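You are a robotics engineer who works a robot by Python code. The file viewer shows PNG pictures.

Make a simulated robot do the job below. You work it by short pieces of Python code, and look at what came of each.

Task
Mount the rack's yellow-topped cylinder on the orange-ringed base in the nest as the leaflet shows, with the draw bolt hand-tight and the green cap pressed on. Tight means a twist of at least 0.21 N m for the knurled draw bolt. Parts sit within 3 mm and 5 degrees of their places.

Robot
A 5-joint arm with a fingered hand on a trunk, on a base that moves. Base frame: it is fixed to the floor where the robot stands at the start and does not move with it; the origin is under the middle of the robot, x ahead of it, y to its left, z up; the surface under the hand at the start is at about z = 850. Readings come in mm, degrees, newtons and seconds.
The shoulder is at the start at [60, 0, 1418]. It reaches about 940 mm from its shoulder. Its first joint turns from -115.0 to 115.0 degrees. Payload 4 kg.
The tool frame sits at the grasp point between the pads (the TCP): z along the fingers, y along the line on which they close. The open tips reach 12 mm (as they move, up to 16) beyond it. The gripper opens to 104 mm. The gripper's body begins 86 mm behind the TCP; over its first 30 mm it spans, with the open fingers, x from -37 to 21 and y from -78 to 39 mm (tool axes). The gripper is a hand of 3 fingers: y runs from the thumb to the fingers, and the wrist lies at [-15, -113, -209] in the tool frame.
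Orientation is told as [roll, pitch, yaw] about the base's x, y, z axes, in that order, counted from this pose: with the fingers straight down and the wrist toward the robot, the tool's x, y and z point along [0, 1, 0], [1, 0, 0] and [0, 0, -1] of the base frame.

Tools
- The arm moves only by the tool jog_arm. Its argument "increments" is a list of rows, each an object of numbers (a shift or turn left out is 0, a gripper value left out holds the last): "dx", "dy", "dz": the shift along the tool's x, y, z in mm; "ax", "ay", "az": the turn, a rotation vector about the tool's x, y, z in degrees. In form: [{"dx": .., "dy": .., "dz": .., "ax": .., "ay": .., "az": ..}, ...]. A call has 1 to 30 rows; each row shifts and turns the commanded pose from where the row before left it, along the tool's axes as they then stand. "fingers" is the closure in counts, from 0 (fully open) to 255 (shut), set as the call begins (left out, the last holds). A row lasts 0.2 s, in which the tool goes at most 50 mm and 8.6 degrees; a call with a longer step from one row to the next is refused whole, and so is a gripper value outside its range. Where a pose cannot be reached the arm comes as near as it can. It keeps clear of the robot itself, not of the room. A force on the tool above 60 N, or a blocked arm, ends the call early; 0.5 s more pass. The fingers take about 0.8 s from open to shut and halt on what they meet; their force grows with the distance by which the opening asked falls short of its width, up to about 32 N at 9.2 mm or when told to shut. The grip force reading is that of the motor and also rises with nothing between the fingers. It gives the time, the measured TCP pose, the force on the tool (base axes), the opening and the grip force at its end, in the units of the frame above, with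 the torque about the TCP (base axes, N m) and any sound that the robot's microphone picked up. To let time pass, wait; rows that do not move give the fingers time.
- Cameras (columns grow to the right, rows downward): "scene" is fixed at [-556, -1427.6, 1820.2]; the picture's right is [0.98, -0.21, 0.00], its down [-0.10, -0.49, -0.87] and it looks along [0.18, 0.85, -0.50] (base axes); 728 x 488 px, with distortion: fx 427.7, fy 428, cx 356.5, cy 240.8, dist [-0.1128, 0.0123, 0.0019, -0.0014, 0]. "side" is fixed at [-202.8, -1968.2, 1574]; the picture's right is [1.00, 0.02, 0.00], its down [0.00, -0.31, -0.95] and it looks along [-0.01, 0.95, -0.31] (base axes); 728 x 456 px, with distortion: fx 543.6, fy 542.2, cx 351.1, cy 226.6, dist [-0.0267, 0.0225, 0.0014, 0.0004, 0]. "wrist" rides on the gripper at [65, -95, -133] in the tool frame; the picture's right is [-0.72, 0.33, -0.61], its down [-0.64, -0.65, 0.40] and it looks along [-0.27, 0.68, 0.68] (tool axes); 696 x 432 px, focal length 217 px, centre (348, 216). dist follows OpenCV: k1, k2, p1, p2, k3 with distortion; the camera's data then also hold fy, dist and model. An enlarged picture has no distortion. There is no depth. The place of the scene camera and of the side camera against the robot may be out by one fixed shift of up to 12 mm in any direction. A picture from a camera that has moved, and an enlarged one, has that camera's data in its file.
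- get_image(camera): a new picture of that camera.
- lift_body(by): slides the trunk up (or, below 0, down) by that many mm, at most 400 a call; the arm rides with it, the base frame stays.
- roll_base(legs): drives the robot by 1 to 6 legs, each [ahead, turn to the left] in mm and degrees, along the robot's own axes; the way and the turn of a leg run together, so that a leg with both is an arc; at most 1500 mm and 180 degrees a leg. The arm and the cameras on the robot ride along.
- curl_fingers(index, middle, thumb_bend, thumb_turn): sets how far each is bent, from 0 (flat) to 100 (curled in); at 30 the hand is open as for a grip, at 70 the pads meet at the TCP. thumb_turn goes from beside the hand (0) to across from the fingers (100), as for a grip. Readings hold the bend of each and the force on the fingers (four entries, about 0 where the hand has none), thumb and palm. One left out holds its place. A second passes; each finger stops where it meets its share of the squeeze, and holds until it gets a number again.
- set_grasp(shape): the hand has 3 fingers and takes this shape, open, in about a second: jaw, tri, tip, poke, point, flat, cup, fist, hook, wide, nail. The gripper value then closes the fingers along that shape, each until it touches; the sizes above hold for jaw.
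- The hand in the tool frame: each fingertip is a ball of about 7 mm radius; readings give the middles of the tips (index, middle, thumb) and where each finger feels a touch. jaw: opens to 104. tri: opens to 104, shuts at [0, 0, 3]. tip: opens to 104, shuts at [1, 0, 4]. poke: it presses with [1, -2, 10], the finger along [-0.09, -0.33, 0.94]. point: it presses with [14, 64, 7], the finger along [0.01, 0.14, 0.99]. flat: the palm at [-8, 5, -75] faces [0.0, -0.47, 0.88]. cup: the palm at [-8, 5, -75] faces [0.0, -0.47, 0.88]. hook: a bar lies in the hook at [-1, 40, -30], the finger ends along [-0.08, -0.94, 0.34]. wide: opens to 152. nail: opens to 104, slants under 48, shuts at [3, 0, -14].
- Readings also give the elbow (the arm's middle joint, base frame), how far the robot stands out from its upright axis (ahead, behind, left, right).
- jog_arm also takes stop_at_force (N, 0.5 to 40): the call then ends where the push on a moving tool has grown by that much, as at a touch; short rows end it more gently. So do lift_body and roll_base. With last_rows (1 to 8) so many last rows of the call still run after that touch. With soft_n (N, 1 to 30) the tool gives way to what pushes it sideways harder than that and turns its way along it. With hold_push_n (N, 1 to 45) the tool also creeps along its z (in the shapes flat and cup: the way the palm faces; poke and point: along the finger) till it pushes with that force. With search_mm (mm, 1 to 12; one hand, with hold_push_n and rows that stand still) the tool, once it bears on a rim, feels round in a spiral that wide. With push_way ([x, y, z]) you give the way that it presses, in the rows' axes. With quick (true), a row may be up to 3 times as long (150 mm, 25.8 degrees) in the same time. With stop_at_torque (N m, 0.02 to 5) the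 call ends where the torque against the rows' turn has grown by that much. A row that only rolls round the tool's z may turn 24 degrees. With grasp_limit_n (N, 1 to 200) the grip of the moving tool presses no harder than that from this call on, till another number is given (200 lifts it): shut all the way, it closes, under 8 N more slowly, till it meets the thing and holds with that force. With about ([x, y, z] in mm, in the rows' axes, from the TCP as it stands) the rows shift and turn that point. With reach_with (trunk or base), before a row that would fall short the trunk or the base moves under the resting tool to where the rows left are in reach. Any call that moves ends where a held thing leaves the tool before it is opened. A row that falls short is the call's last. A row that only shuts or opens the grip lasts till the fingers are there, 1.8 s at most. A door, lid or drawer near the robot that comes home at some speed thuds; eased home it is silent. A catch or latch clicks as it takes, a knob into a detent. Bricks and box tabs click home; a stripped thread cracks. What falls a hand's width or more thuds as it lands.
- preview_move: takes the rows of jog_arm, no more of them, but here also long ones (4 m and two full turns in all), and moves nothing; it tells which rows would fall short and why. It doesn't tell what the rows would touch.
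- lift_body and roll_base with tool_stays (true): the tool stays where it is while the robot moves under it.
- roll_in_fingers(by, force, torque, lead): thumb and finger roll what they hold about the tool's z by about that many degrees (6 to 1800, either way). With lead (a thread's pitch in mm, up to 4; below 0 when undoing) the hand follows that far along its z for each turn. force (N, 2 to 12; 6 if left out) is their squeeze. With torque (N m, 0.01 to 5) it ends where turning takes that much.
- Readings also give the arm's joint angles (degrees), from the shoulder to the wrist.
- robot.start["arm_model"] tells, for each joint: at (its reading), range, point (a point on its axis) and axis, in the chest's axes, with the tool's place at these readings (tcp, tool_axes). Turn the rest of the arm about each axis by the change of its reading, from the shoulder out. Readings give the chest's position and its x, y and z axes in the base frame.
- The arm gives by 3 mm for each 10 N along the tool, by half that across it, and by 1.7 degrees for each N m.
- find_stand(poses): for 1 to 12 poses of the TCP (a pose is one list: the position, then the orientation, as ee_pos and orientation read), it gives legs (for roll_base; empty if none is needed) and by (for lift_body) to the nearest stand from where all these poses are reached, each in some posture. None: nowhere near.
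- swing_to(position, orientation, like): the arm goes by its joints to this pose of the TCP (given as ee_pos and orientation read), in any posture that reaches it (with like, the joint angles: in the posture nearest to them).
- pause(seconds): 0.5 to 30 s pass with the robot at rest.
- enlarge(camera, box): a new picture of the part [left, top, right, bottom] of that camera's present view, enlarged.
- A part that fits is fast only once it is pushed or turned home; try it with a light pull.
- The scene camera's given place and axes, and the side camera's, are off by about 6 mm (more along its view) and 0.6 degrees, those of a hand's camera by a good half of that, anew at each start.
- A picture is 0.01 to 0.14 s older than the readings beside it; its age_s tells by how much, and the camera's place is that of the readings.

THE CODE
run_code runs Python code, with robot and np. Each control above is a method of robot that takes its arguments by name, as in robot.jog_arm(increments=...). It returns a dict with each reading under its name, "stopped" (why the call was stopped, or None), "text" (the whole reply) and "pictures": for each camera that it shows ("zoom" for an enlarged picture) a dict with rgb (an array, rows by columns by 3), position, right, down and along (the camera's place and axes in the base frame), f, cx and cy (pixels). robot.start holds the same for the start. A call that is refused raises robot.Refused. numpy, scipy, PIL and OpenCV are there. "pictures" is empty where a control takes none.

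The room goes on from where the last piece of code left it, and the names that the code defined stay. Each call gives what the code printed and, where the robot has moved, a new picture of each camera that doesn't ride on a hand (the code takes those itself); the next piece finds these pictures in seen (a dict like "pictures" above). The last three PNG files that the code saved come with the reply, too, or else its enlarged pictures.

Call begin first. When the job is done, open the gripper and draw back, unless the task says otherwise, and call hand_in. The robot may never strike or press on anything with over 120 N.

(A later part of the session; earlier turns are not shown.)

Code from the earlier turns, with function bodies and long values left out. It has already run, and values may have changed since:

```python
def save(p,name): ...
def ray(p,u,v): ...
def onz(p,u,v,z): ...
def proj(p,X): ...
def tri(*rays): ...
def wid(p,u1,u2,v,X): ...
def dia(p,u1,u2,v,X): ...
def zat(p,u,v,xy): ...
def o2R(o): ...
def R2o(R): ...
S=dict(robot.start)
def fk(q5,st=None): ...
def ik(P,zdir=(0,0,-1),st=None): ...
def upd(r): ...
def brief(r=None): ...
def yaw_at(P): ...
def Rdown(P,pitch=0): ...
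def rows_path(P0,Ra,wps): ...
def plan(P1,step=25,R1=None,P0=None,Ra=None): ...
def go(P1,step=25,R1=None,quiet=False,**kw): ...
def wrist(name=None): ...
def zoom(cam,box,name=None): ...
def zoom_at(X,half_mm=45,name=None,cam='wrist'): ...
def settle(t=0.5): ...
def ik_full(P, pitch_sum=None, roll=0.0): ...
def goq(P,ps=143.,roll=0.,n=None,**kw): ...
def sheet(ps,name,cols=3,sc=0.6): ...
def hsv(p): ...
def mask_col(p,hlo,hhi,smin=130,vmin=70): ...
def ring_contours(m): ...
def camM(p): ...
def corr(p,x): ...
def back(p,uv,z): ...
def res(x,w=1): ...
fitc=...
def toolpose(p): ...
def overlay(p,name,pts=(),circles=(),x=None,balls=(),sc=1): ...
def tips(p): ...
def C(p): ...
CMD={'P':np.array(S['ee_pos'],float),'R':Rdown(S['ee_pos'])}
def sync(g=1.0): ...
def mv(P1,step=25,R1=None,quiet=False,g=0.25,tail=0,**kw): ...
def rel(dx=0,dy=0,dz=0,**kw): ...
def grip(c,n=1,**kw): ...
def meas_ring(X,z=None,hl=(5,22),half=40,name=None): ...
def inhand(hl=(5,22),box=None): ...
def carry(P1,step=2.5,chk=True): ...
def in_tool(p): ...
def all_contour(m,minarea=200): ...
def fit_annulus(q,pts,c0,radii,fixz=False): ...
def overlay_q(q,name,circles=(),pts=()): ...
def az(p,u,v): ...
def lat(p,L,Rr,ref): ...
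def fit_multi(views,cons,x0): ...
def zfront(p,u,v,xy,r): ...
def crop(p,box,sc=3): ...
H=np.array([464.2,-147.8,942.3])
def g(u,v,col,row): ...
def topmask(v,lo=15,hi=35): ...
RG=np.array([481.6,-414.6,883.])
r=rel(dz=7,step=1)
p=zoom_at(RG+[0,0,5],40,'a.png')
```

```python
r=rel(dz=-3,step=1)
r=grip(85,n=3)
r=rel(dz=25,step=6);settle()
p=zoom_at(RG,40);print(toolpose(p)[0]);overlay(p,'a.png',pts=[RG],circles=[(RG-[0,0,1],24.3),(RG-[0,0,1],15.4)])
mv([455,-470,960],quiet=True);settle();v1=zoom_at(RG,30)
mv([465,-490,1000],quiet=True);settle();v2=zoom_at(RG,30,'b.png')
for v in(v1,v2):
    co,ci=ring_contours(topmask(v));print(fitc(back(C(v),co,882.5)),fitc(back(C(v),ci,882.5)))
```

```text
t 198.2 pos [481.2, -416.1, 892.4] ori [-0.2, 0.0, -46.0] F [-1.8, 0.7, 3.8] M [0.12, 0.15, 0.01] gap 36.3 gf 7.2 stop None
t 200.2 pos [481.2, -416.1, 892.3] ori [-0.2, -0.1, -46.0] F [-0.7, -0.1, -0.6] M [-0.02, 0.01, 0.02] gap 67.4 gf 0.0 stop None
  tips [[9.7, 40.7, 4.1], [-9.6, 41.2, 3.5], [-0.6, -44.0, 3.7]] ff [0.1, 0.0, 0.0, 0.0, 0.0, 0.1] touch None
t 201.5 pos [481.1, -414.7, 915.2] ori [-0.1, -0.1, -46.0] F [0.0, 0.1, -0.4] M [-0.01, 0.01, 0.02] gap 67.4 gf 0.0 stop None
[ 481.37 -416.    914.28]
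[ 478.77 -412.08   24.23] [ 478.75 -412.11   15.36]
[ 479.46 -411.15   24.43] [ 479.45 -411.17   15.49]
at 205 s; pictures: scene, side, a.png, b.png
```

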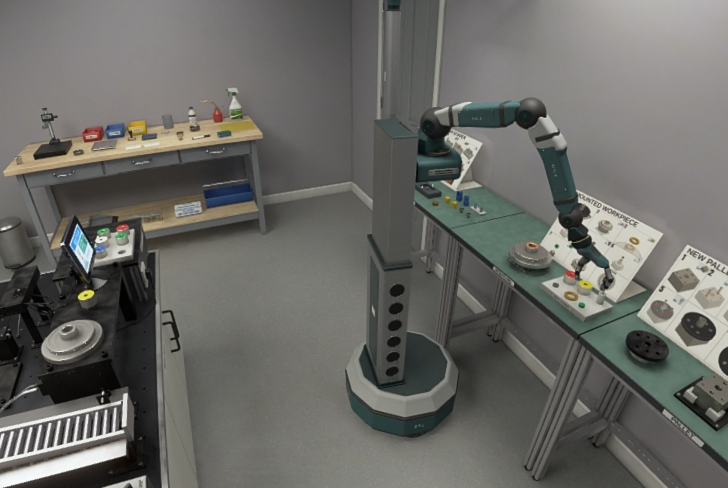

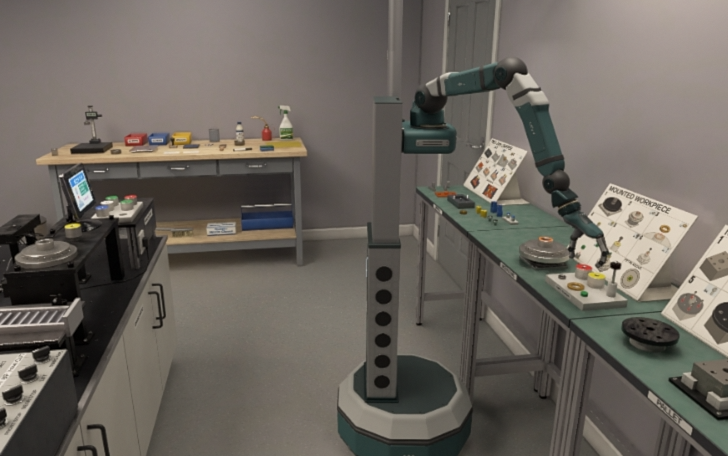

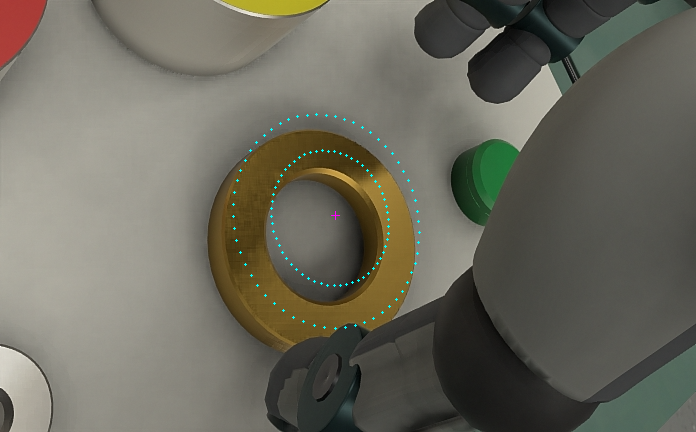

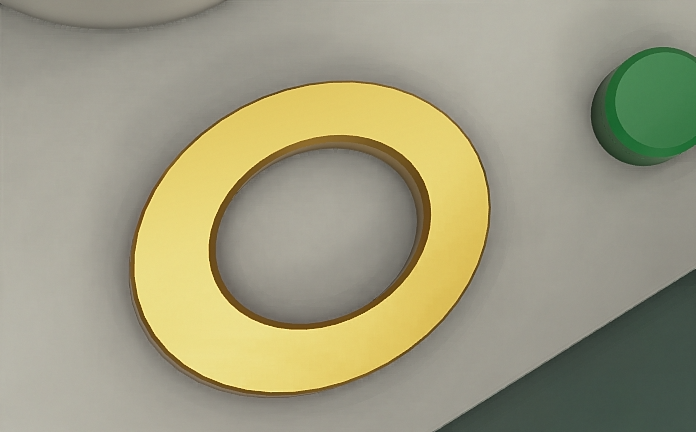

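```python
RG=np.array([479.1,-411.6,882.3])
TILT={'p':0.}
def Rdown(P,pitch=None):
    return o2R([0,TILT['p'] if pitch is None else pitch,yaw_at(P)])
mv([RG[0]-10,RG[1]-10,950],quiet=True)
TILT['p']=-2.5
mv([RG[0],RG[1],910],quiet=True)
mv([RG[0],RG[1],893],step=6,stop_at_force=4)
r=rel(dz=-14,step=1,stop_at_force=4);print(r['finger forces'],r.get('touch'))
r=grip(104,n=2)
r=upd(robot.jog_arm(increments=[{}]*6,hold_push_n=6));brief();print(r['fingertips'],r['finger forces'],r.get('touch'))
zoom('side',[550,262,610,305],'b.png');
```

```text
t 208.1 pos [479.8, -411.6, 893.0] ori [-0.1, -2.3, -45.9] F [1.0, -0.1, 0.4] M [0.0, 0.0, 0.01] gap 67.4 gf 0.0 stop None
t 210.5 pos [480.5, -411.8, 887.3] ori [0.0, -2.2, -45.8] F [0.7, 0.0, 2.3] M [0.09, 0.09, 0.02] gap 70.8 gf 0.1 stop stopped in row 10: the force on the tool changed by as much as was asked; the commanded pose now lies on the row's line, as far along as the tool got
[0.1, 0.0, 0.1, 0.1, 2.0, 0.0] [None, None, [2.7, -48.0, 10.9]]
t 211.8 pos [480.5, -411.8, 886.8] ori [-0.1, -2.2, -45.9] F [0.3, -0.7, 2.4] M [0.04, 0.05, -0.04] gap 61.0 gf 0.1 stop None
  tips [[9.2, 37.4, 4.2], [-9.3, 38.2, 4.6], [0.1, -41.4, 1.3]] ff [0.0, 0.0, 0.0, 0.1, 1.7, 0.0] touch [None, None, [4.2, -45.6, 10.5]]
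t 213.4 pos [479.4, -410.8, 887.4] ori [0.0, -1.9, -45.9] F [-0.6, 1.6, 7.8] M [0.27, 0.23, 0.04] gap 62.1 gf 0.1 stop None
[[9.2, 37.4, 4.2], [-9.3, 38.2, 4.6], [0.3, -40.5, 3.0]] [0.0, 0.0, 0.0, 0.1, 7.3, 0.0] [None, None, [3.9, -43.6, 11.0]]
at 213 s; pictures: scene, side, b.png
```

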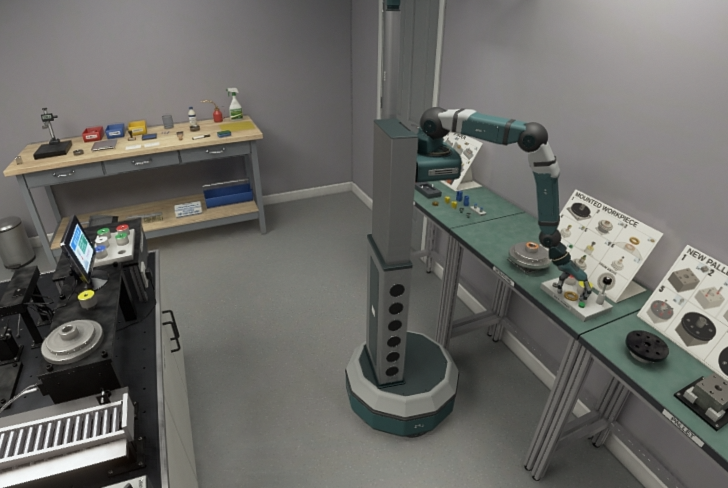

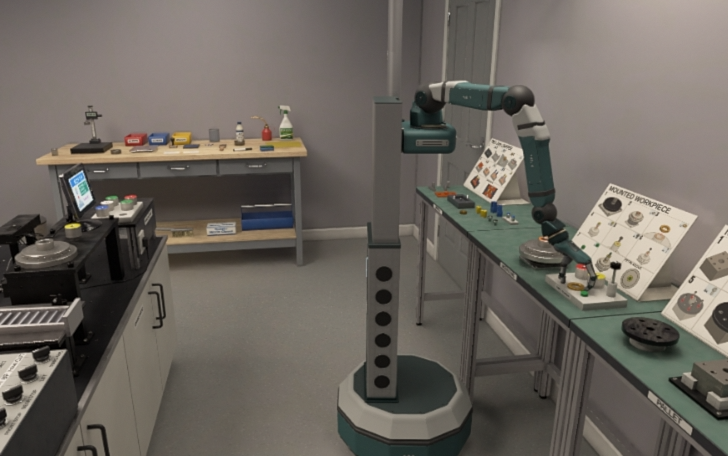

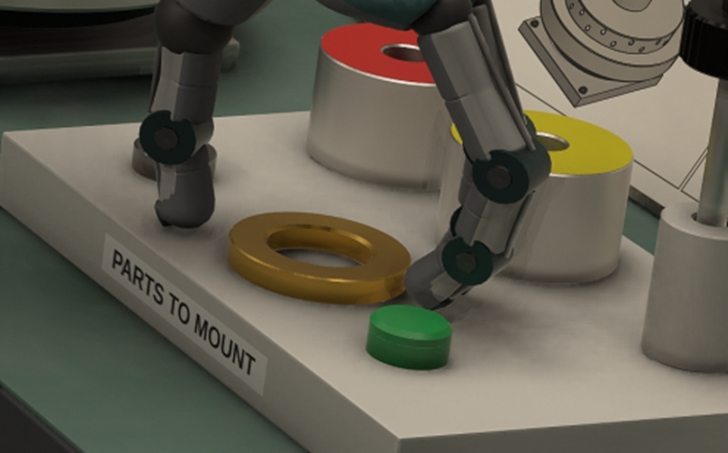

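```python
sync(1);CMD['R']=Rdown(CMD['P'])
rel(dz=12,step=3,quiet=True)
TILT['p']=0
mv([440,-400,965],quiet=True)
upd(robot.set_grasp(shape='nail'))
ims=[]
for c in(100,108,116,124):
    r=grip(c,n=4,grasp_limit_n=200);settle(1);print(S['finger_gap'],S['fingertips'])
    pp=robot.get_image(camera='side')['pictures']['side'];u,v=proj(pp,np.array(S['ee_pos'])+[0,0,15])[0]
    ims.append(zoom('side',[u-30,v-19,u+30,v+19]))
sheet(ims,'a.png',cols=2,sc=0.9)
```

```text
t 218.4 pos [437.7, -400.2, 961.5] ori [0.0, 0.1, -48.2] F [-0.1, 0.1, 0.4] M [-0.02, 0.03, 0.03] gap 63.6 gf 0.0 stop None
  tips [[0.5, 39.5, -2.4], [-8.9, -3.0, -46.5], [0.5, -38.5, -3.4]] ff [0.0, 0.0, 0.0, 0.0, 0.0, 0.0] touch None
63.6 [[0.5, 39.5, -2.4], [-8.9, -3.0, -46.5], [0.5, -38.5, -3.4]]
t 220.7 pos [437.7, -400.2, 961.5] ori [0.0, 0.1, -48.2] F [0.3, -0.5, 0.2] M [-0.03, -0.01, 0.02] gap 61.2 gf 0.0 stop None
  tips [[0.0, 32.1, -3.4], [-9.0, -2.5, -48.9], [-0.2, -33.1, -3.7]] ff [0.0, 0.0, 0.0, 0.1, 0.0, 0.1] touch None
59.9 [[0.1, 37.2, -4.8], [-9.5, -4.4, -47.2], [-0.5, -37.9, -5.7]]
t 222.9 pos [437.7, -400.2, 961.5] ori [0.0, 0.1, -48.2] F [-0.3, 1.3, 0.0] M [0.03, -0.02, -0.04] gap 56.0 gf 0.1 stop None
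  tips [[-0.4, 34.8, -7.2], [-8.7, -4.3, -48.4], [-0.1, -35.0, -8.3]] ff [0.0, 0.0, 0.0, 0.1, 0.0, 0.0] touch None
56.6 [[-0.4, 34.8, -7.2], [-8.2, -4.6, -46.8], [-0.1, -35.7, -7.9]]
t 224.8 pos [437.7, -400.2, 961.5] ori [0.0, 0.1, -48.2] F [0.4, 0.3, 0.0] M [-0.04, -0.01, -0.01] gap 53.6 gf 0.0 stop None
  tips [[-0.8, 34.5, -9.7], [-8.2, -4.6, -46.8], [0.1, -34.4, -10.7]] ff [0.0, 0.1, 0.0, 0.0, 0.1, 0.1] touch None
53.6 [[-0.8, 34.5, -9.7], [-8.2, -4.6, -46.8], [0.1, -34.4, -10.7]]
at 226 s; pictures: scene, side, a.png
```

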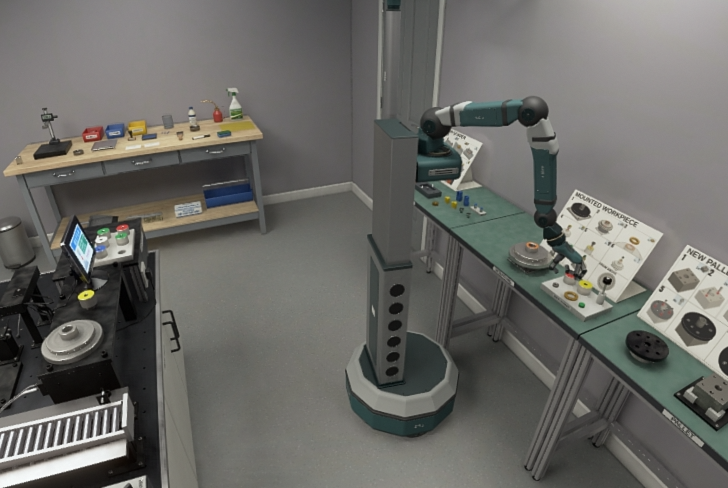

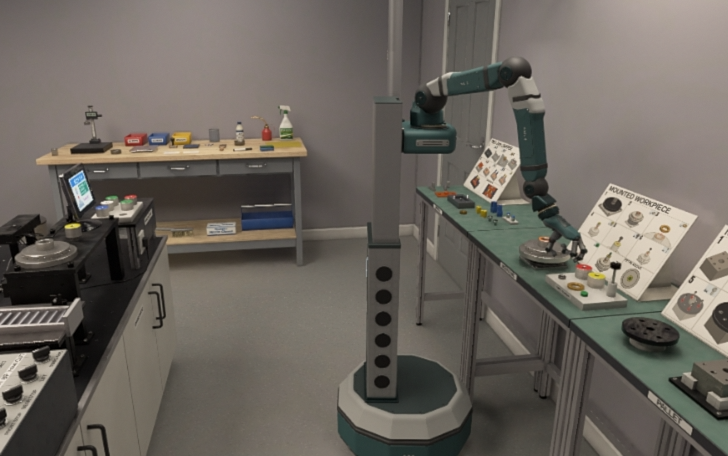

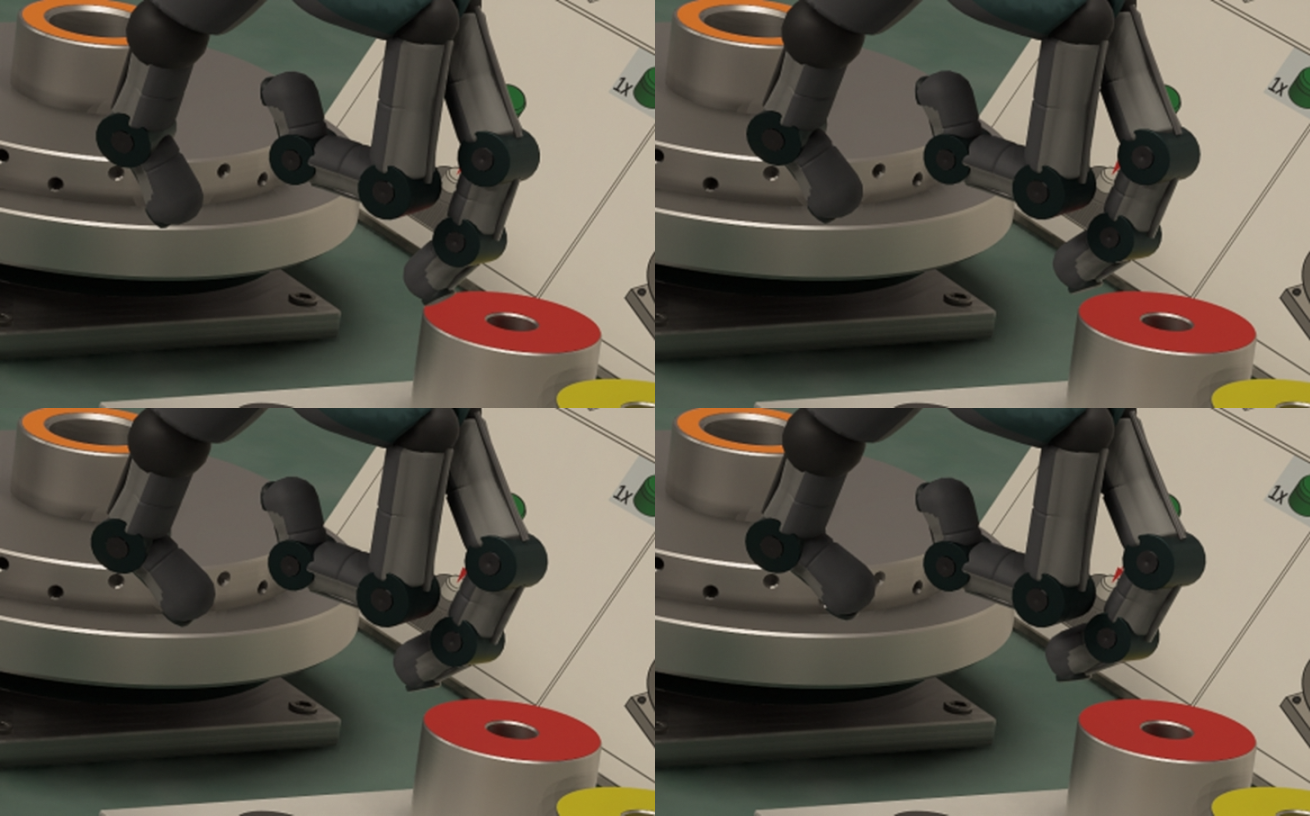

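```python
grip(100,n=3);grip(116,n=3);settle(1);print(S['finger_gap'],S['fingertips'])
mv([RG[0],RG[1],915],quiet=True);mv([RG[0],RG[1],890],step=8,stop_at_force=4);settle()
p=zoom_at(RG,40);overlay(p,'a.png',pts=[RG]+tips(p),circles=[(RG,24.3),(RG,15.4)]);print(toolpose(p)[0])
r=rel(dz=-22,step=1.5,stop_at_force=3);print(r['fingertips'],r['finger forces'],r.get('touch'))
p=zoom_at(RG,40);overlay(p,'c.png',pts=[RG]+tips(p),circles=[(RG,24.3),(RG,15.4)]);print(toolpose(p)[0])
zoom('side',[550,262,610,305],'b.png');
```

```text
t 226.8 pos [437.7, -400.2, 961.5] ori [0.0, 0.1, -48.2] F [0.9, -0.9, 0.6] M [0.0, 0.0, -0.02] gap 62.8 gf 0.1 stop None
  tips [[-0.6, 39.2, -2.9], [-8.2, -4.6, -46.8], [0.5, -38.6, -4.0]] ff [0.0, 0.0, 0.0, 0.0, 0.0, 0.0] touch None
t 228.0 pos [437.7, -400.2, 961.5] ori [0.0, 0.1, -48.2] F [0.0, 0.6, 0.3] M [0.02, -0.03, 0.0] gap 55.7 gf 0.0 stop None
  tips [[-0.5, 33.6, -8.1], [-9.6, -3.8, -48.7], [0.8, -33.6, -7.6]] ff [0.1, 0.0, 0.0, 0.1, 0.0, 0.0] touch None
55.7 [[0.2, 34.1, -7.8], [-9.6, -4.8, -46.4], [-0.1, -35.5, -9.1]]
t 231.4 pos [480.1, -411.6, 887.7] ori [0.1, 0.2, -46.1] F [-0.4, 0.6, -0.5] M [-0.03, 0.01, 0.02] gap 55.7 gf 0.1 stop None
[ 479.42 -414.43  887.5 ]
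t 234.9 pos [479.7, -412.7, 875.8] ori [0.1, 0.1, -46.2] F [1.1, 0.8, 2.3] M [-0.03, -0.02, 0.04] gap 57.1 gf 0.0 stop stopped in row 13: the force on the tool changed by as much as was asked; the commanded pose now lies on the row's line, as far along as the tool got
[[0.4, 34.6, -7.0], [-9.6, -4.8, -46.4], [-0.6, -36.6, -8.1]] [1.8, 0.0, 0.1, 0.1, 0.8, 0.0] [[3.6, 33.9, 0.1], None, [-4.0, -34.6, 0.9]]
[ 480.   -414.35  875.1 ]
at 235 s; pictures: scene, side, a.png, c.png, b.png
```

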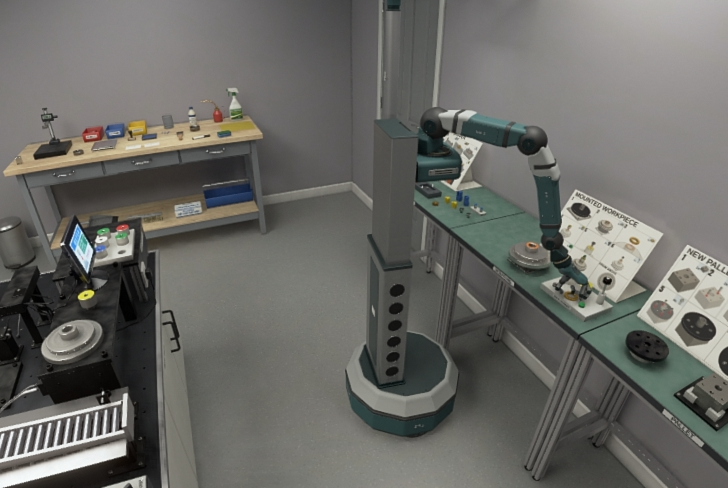

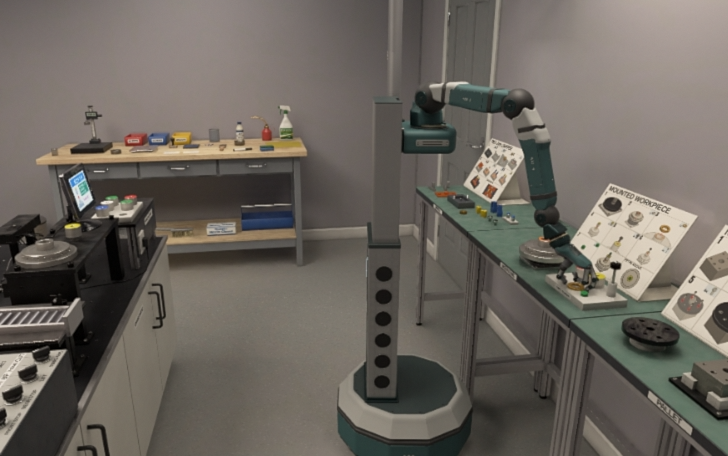

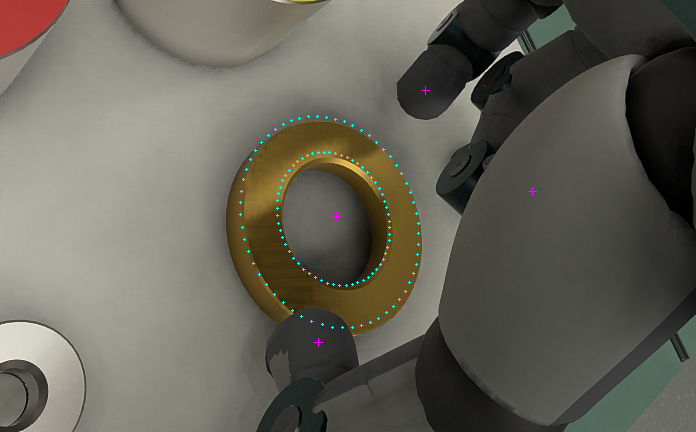

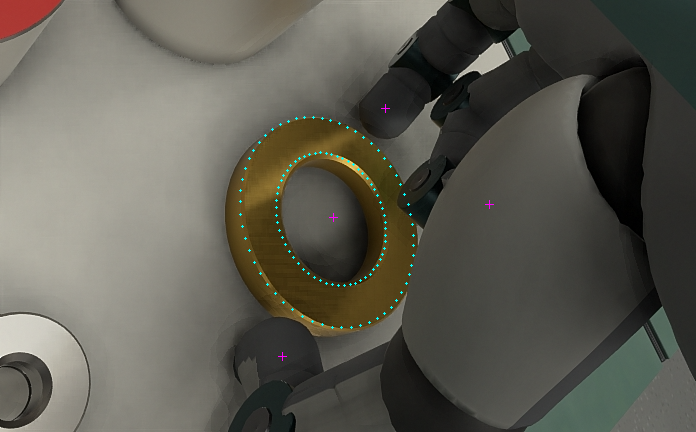

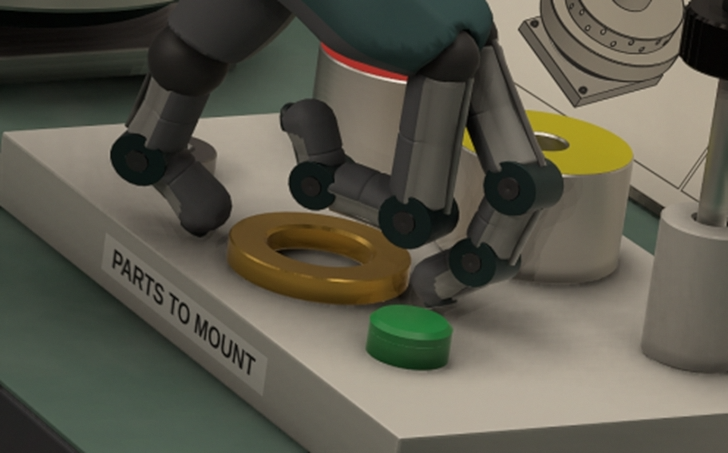

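```python
rel(dy=0.8,dx=-0.2)
r=grip(255,n=8,grasp_limit_n=5,hold_push_n=3)
r=upd(robot.jog_arm(increments=[{}]*5,hold_push_n=3));brief();print(r['fingertips'],r['finger forces'],r.get('touch'))
p=zoom_at(RG,40);overlay(p,'c.png',pts=[RG]+tips(p),circles=[(RG,24.3),(RG,15.4)]);print(toolpose(p)[0])
zoom('side',[550,262,610,305],'b.png');
```

```text
t 235.6 pos [479.1, -412.2, 875.8] ori [0.0, 0.1, -46.2] F [0.7, -0.2, 3.2] M [-0.02, 0.03, 0.01] gap 57.1 gf 0.1 stop None
t 237.3 pos [478.5, -412.0, 873.4] ori [0.0, 0.0, -46.2] F [-0.9, 0.1, 2.2] M [-0.02, 0.02, -0.01] gap 42.5 gf 4.7 stop None
  tips [[2.0, 29.3, -14.4], [-9.1, -3.1, -54.9], [1.5, -30.5, -13.9]] ff [4.8, 0.1, 0.1, 0.1, 5.3, 0.0] touch [[-2.5, 25.3, -7.6], None, [-2.0, -24.4, -6.5]]
t 238.5 pos [478.6, -411.7, 873.4] ori [0.1, 0.0, -46.2] F [-0.2, -0.7, 3.3] M [-0.04, -0.02, 0.0] gap 42.5 gf 4.2 stop None
[[0.9, 29.8, -14.3], [-9.1, -3.1, -56.6], [0.7, -28.6, -14.8]] [5.5, 0.0, 0.0, 0.0, 4.8, 0.0] [[-3.3, 25.3, -8.8], None, [-2.1, -23.8, -6.8]]
[ 479.08 -412.77  872.9 ]
at 239 s; pictures: scene, side, c.png, b.png
```

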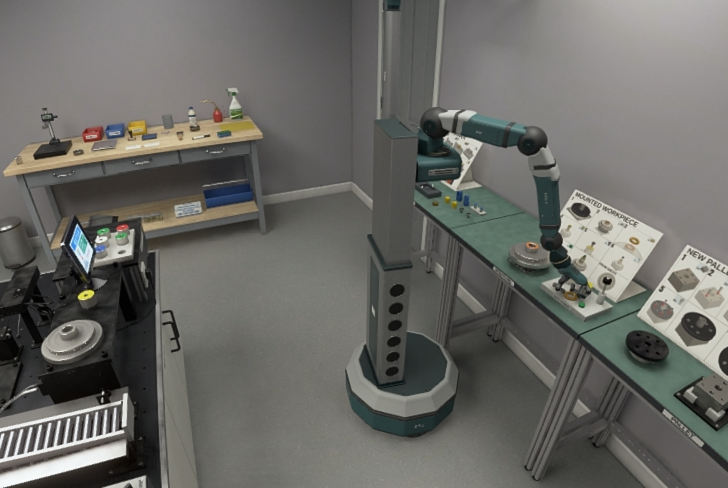

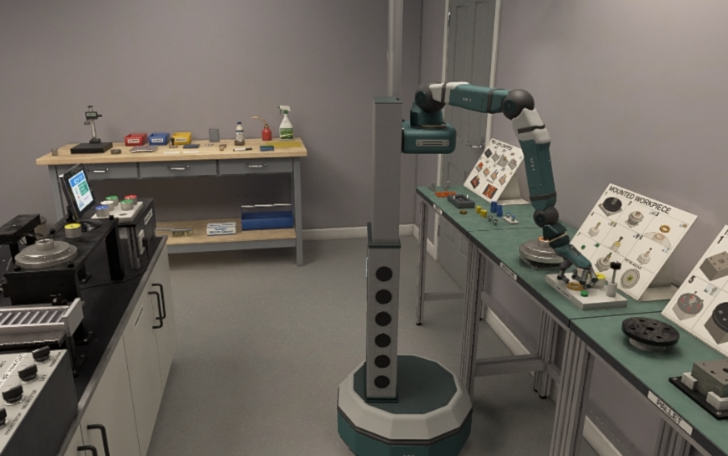

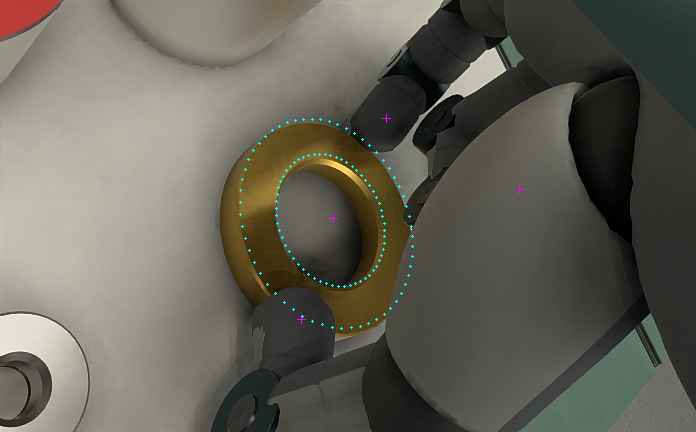

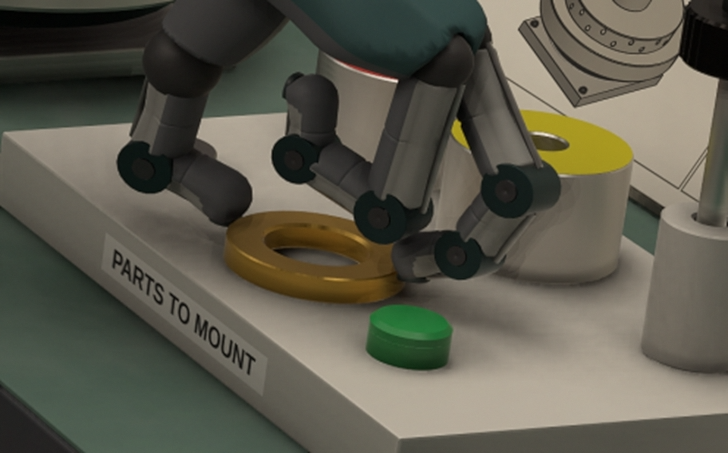

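```python
r=grip(255,n=10,grasp_limit_n=1.5,hold_push_n=5)
r=upd(robot.jog_arm(increments=[{}]*6,hold_push_n=5));brief();print(r['fingertips'],r['finger forces'],r.get('touch'))
p=zoom_at(RG,40);overlay(p,'c.png',pts=[RG]+tips(p),circles=[(RG,24.3),(RG,15.4)]);print(toolpose(p)[0])
zoom('side',[550,262,610,305],'b.png');
```

```text
t 240.7 pos [478.6, -411.5, 871.9] ori [0.1, 0.0, -46.2] F [-0.5, 0.4, 5.5] M [0.0, 0.03, -0.03] gap 43.2 gf 1.1 stop None
  tips [[0.9, 29.8, -14.3], [-8.8, -4.4, -50.6], [0.7, -30.0, -15.1]] ff [3.7, 0.0, 0.1, 0.0, 4.1, 0.1] touch [[-0.4, 23.3, -8.5], None, [-0.5, -24.2, -8.1]]
t 242.1 pos [478.6, -411.5, 871.9] ori [0.1, 0.0, -46.2] F [-0.4, 1.0, 5.6] M [0.01, 0.0, 0.02] gap 43.2 gf 1.3 stop None
[[0.9, 29.8, -14.3], [-8.8, -4.4, -50.6], [0.7, -30.0, -15.1]] [3.7, 0.0, 0.1, 0.0, 4.2, 0.0] [[-1.1, 24.5, -8.1], None, [-1.0, -24.0, -8.1]]
[ 478.84 -413.5   872.3 ]
at 242 s; pictures: scene, side, c.png, b.png
```

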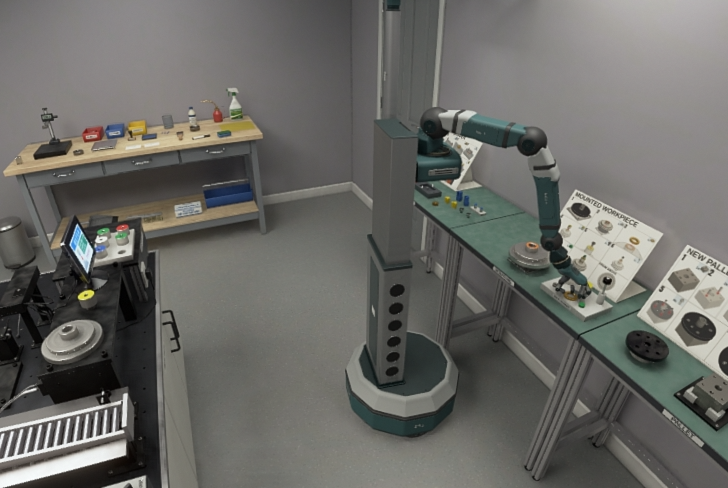

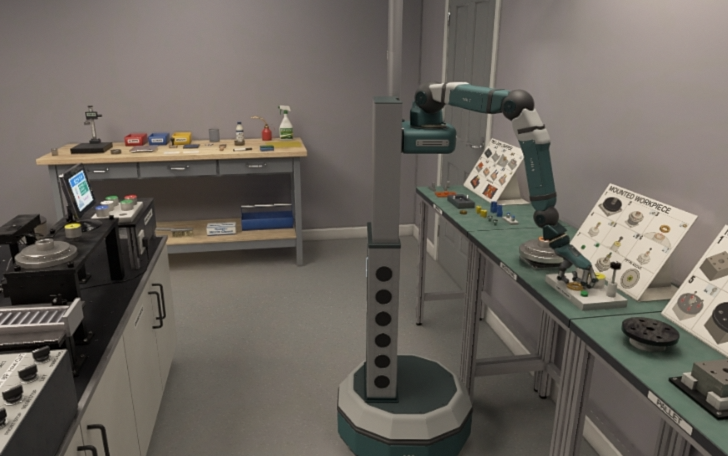

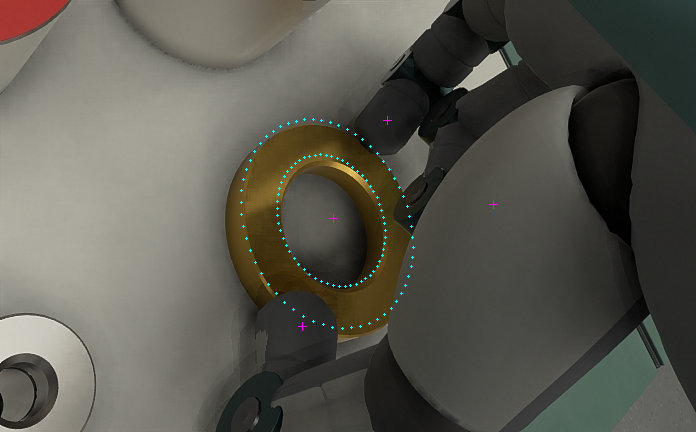

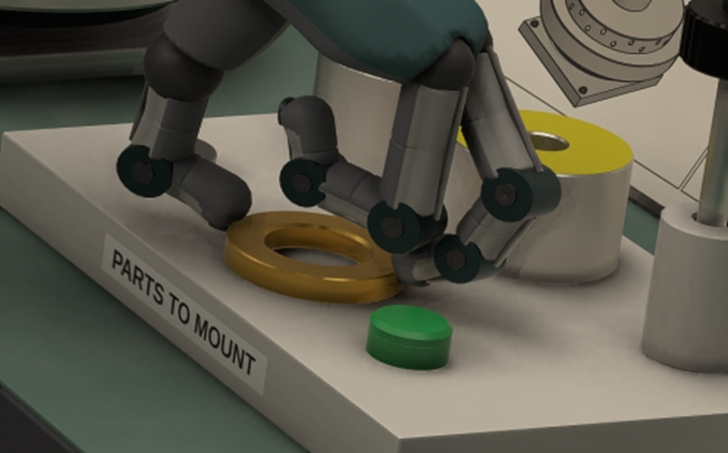

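```python
def push(F,n=5,**kw):
    r=upd(robot.jog_arm(increments=[{}]*n,hold_push_n=F,**kw));brief();print('  tips',r['fingertips'],r['finger forces'],r.get('touch'));return r
sync(1);CMD['R']=Rdown(CMD['P'])
rel(dz=2,quiet=True)
grip(122,n=4,grasp_limit_n=5)
push(7,8)
grip(131,n=4)
push(7,8)
zoom('side',[550,262,610,305],'a.png');
```

```text
t 244.0 pos [479.9, -412.2, 873.0] ori [0.1, 0.1, -46.2] F [-0.4, 0.7, 2.7] M [0.0, 0.0, 0.01] gap 54.1 gf 0.0 stop None
  tips [[0.0, 33.6, -8.9], [-9.3, -4.0, -48.8], [0.3, -35.5, -10.2]] ff [1.0, 0.0, 0.0, 0.0, 0.9, 0.0] touch [[2.8, 32.8, -1.7], None, [-3.9, -32.1, -0.4]]
t 245.9 pos [479.5, -411.4, 873.8] ori [0.1, 0.0, -46.2] F [-0.4, 0.3, 6.9] M [-0.01, 0.01, 0.01] gap 54.4 gf 0.0 stop None
  tips [[0.0, 33.6, -8.9], [-9.3, -4.0, -48.8], [0.3, -35.5, -10.2]] [3.5, 0.1, 0.0, 0.0, 4.3, 0.1] [[2.9, 33.3, -0.9], None, [-4.2, -31.5, -0.9]]
t 247.2 pos [479.1, -412.8, 871.4] ori [0.1, 0.1, -46.2] F [0.8, 0.5, 2.9] M [0.03, 0.07, 0.02] gap 52.6 gf 4.7 stop None
  tips [[-0.2, 29.9, -10.5], [-8.8, -2.9, -56.9], [-0.2, -30.5, -11.6]] ff [1.4, 0.1, 0.0, 0.1, 3.3, 0.1] touch [[0.9, 25.3, -8.8], None, [-3.1, -25.6, -4.7]]
t 249.3 pos [478.1, -410.9, 870.4] ori [0.1, 0.0, -46.2] F [-0.3, -1.5, 4.6] M [0.05, 0.02, 0.01] gap 50.2 gf 1.8 stop None
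  tips [[0.5, 31.3, -12.3], [-9.4, -3.7, -55.3], [-0.4, -30.8, -13.9]] [3.0, 0.1, 0.0, 0.0, 4.4, 0.0] [[2.7, 28.3, -8.2], None, [-2.4, -24.6, -6.3]]
at 249 s; pictures: scene, side, a.png
```

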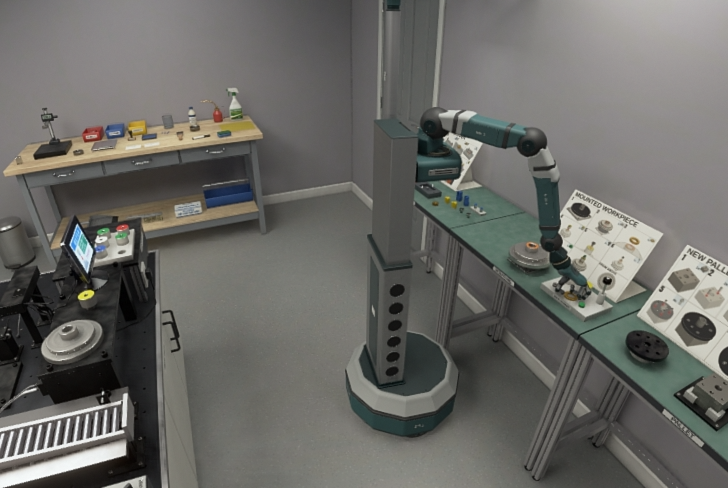

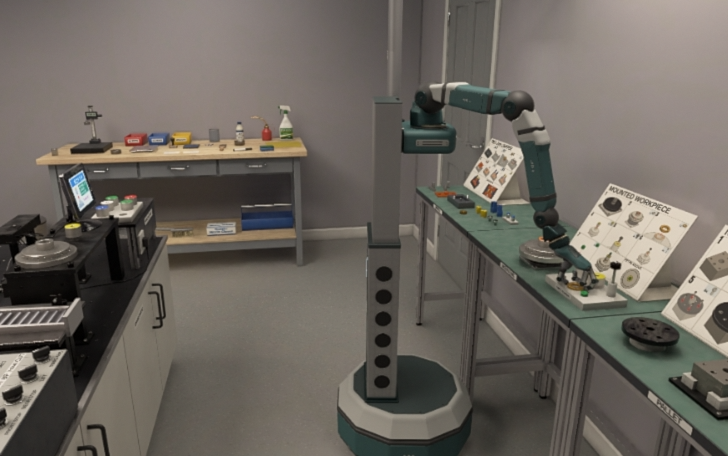

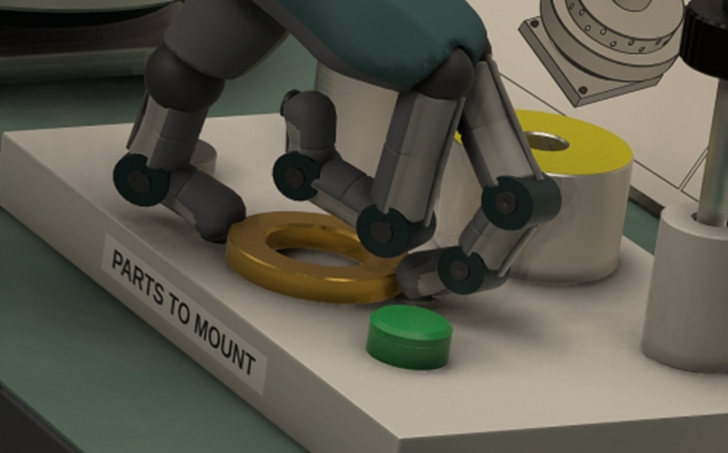

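```python
push(7,6)
r=grip(255,n=8,grasp_limit_n=6,hold_push_n=6)
sync(1);CMD['R']=Rdown(CMD['P']);CMD['P'][2]-=1.5
zoom('side',[550,262,610,305],'a.png');
r=rel(dz=8,step=1);settle();brief();print(S['fingertips'],S['finger forces'],S.get('touch'))
zoom('side',[550,262,610,305],'b.png');
p=zoom_at(RG+[0,0,5],40,'c.png');print(toolpose(p)[0])
```

```text
t 250.6 pos [478.5, -412.3, 868.3] ori [0.1, 0.0, -46.2] F [-1.3, -1.5, 6.2] M [0.01, -0.01, 0.0] gap 49.2 gf 0.7 stop None
  tips [[0.8, 30.9, -12.8], [-9.0, -3.6, -48.8], [0.5, -31.7, -14.1]] [3.9, 0.2, 0.0, 0.0, 4.0, 0.0] [[3.4, 28.1, -5.8], None, [-2.8, -25.4, -5.8]]
t 252.7 pos [478.7, -412.4, 868.1] ori [0.1, 0.1, -46.2] F [-1.1, -0.1, 7.0] M [-0.02, -0.02, -0.02] gap 46.8 gf 6.0 stop None
  tips [[1.0, 30.3, -13.4], [-8.8, -3.3, -57.7], [1.8, -31.0, -14.3]] ff [6.1, 0.0, 0.0, 0.0, 6.5, 0.1] touch [[3.0, 26.2, -8.6], None, [-1.1, -25.0, -9.6]]
t 254.6 pos [477.9, -410.2, 874.0] ori [0.2, 0.0, -46.2] F [0.2, 0.0, 0.2] M [0.02, 0.03, -0.01] gap 43.9 gf 6.2 stop None
t 255.1 pos [478.0, -410.3, 873.9] ori [0.2, 0.0, -46.2] F [-0.3, -0.2, -0.8] M [0.01, 0.0, 0.04] gap 44.0 gf 5.8 stop None
[[2.2, 29.6, -13.7], [-9.2, -2.7, -59.2], [0.7, -29.1, -14.9]] [6.7, 0.0, 0.0, 0.0, 6.5, 0.1] [[1.3, 25.5, -12.7], None, [0.8, -22.6, -12.7]]
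[ 478.37 -413.17  874.  ]
at 255 s; pictures: scene, side, a.png, b.png, c.png
```

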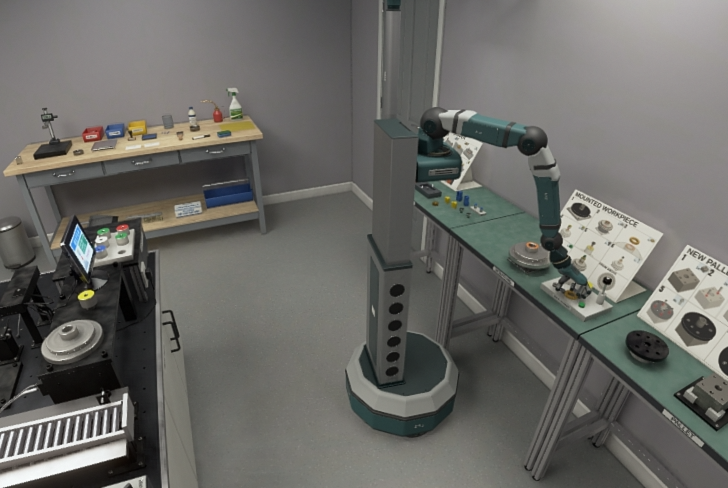

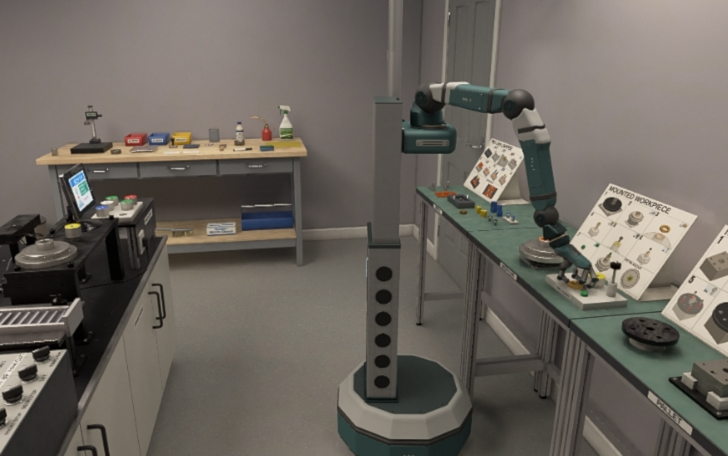

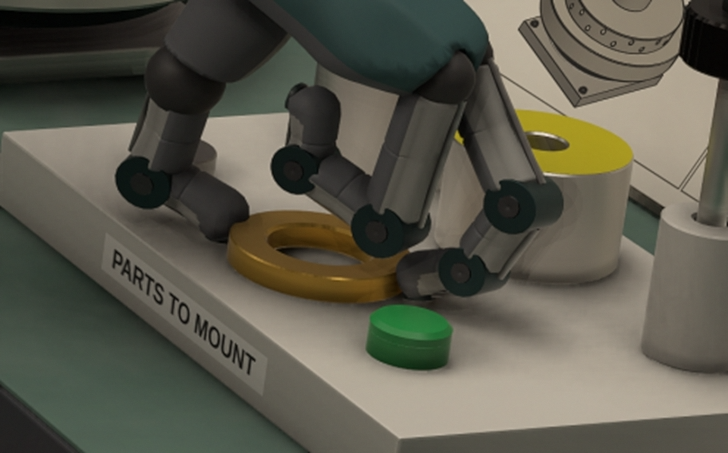

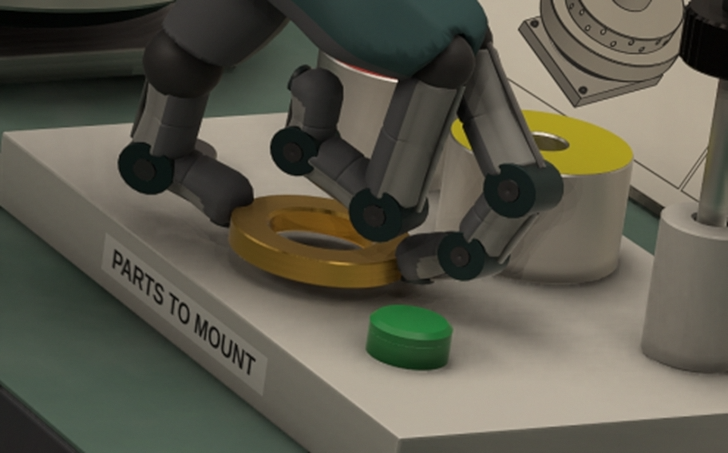

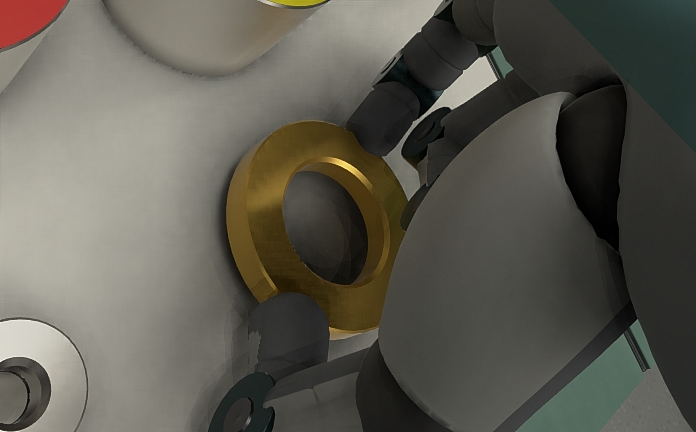

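```python
pp=wrist();u,v=proj(C(pp),toolpose(pp)[0]+[0,0,12])[0];BOX=[u-70,v-43,u+70,v+43]
a0=zoom('wrist',BOX)
rel(dz=5,step=1.5);settle(3);brief();print(S['fingertips'],S['finger forces'],S.get('touch'))
a1=zoom('wrist',BOX)
rel(dx=-6,dy=12,dz=4,step=3);settle(2);brief();print(S['fingertips'],S['finger forces'],S.get('touch'))
a2=zoom('wrist',BOX)
sheet([a0,a1,a2,zoom('side',[550,255,610,298])],'a.png',cols=2,sc=0.9)
```

```text
t 256.2 pos [478.7, -410.8, 878.8] ori [0.2, 0.0, -46.2] F [-0.4, -0.9, -0.2] M [0.02, 0.05, 0.02] gap 44.0 gf 5.7 stop None
t 259.2 pos [478.7, -410.8, 878.6] ori [0.2, 0.0, -46.2] F [-0.4, -0.1, -0.8] M [0.01, -0.04, -0.04] gap 44.0 gf 6.1 stop None
[[2.2, 29.6, -13.7], [-9.2, -2.7, -59.2], [0.7, -29.1, -14.9]] [6.5, 0.0, 0.1, 0.1, 6.6, 0.1] [[1.2, 25.4, -12.6], None, [-0.1, -23.0, -12.6]]
t 260.5 pos [472.9, -399.5, 881.7] ori [0.1, -0.1, -45.7] F [0.2, -0.4, -1.1] M [-0.01, 0.01, 0.02] gap 44.0 gf 6.5 stop None
t 262.5 pos [472.9, -399.6, 881.5] ori [0.1, 0.0, -45.7] F [-0.3, -1.0, -0.5] M [-0.01, 0.02, -0.06] gap 44.0 gf 6.1 stop None
[[2.2, 29.6, -13.7], [-9.2, -2.7, -59.2], [0.7, -29.1, -14.9]] [6.6, 0.1, 0.0, 0.0, 6.6, 0.1] [[1.0, 26.2, -12.7], None, [0.5, -23.3, -13.3]]
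at 263 s; pictures: scene, side, a.png
```

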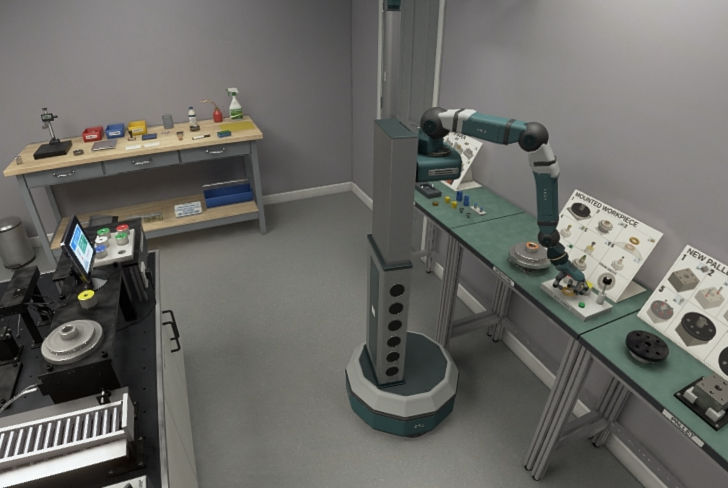

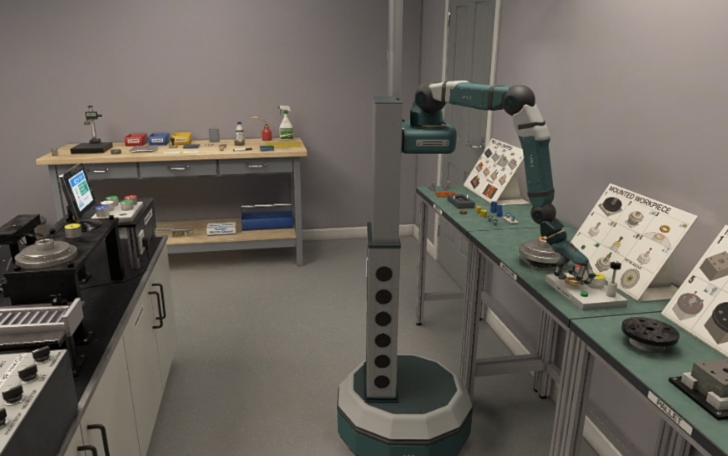

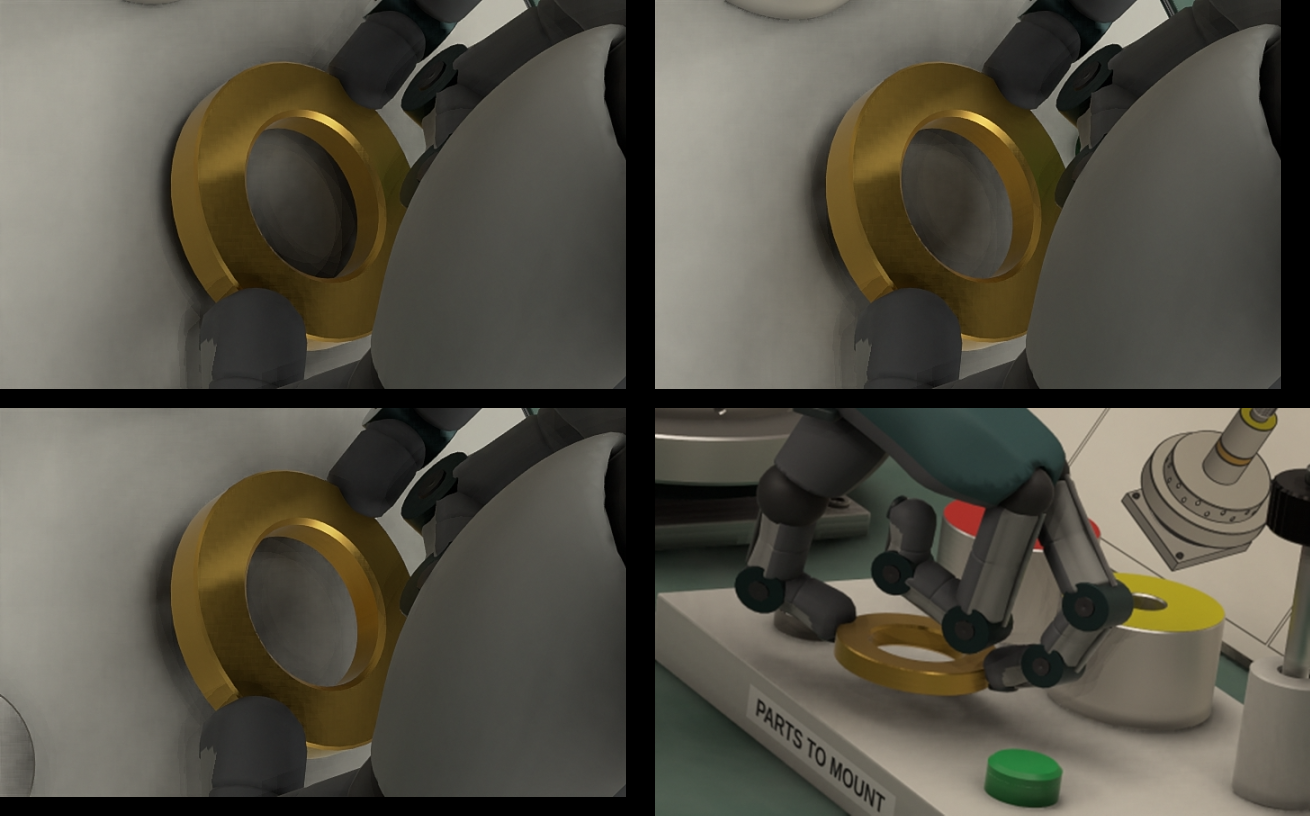

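```python
mv([470,-395,915],step=4,g=0)
if not S['stopped']: mv([465,-300,930],step=6,g=0)
if not S['stopped']: mv([464,-220,955],step=6,g=0)
if not S['stopped']: mv([H[0],H[1],955],step=6,g=0)
settle();print(S['fingertips'],S['finger forces'],S.get('touch'))
a3=zoom('wrist',BOX,'a.png');print(toolpose(a3)[0])
sA=zoom('side',[525,218,570,248],'b.png');sB=zoom('scene',[512,228,557,258],'c.png')
```

```text
t 264.4 pos [469.8, -395.1, 913.2] ori [0.2, -0.1, -45.7] F [0.9, 0.4, -2.1] M [-0.01, 0.01, 0.02] gap 44.0 gf 6.1 stop None
t 268.1 pos [465.4, -298.8, 928.4] ori [0.1, -0.2, -38.2] F [0.4, -0.6, -0.6] M [-0.03, -0.02, -0.03] gap 44.1 gf 6.2 stop None
t 271.3 pos [463.8, -218.0, 954.2] ori [0.1, -0.2, -30.4] F [0.1, 0.7, -0.4] M [0.0, 0.02, -0.01] gap 43.7 gf 6.5 stop None
t 274.3 pos [463.8, -147.3, 953.5] ori [0.1, -0.1, -22.1] F [0.7, 0.9, -0.4] M [0.02, 0.0, 0.02] gap 43.7 gf 6.0 stop None
[[2.2, 29.6, -13.7], [-9.2, -2.7, -59.2], [1.5, -28.3, -14.9]] [5.8, 0.1, 0.0, 0.0, 5.3, 0.0] [[-2.3, 26.0, -8.0], None, [-0.8, -23.2, -10.1]]
[ 464.73 -148.44  953.73]
at 275 s; pictures: scene, side, a.png, b.png, c.png
```

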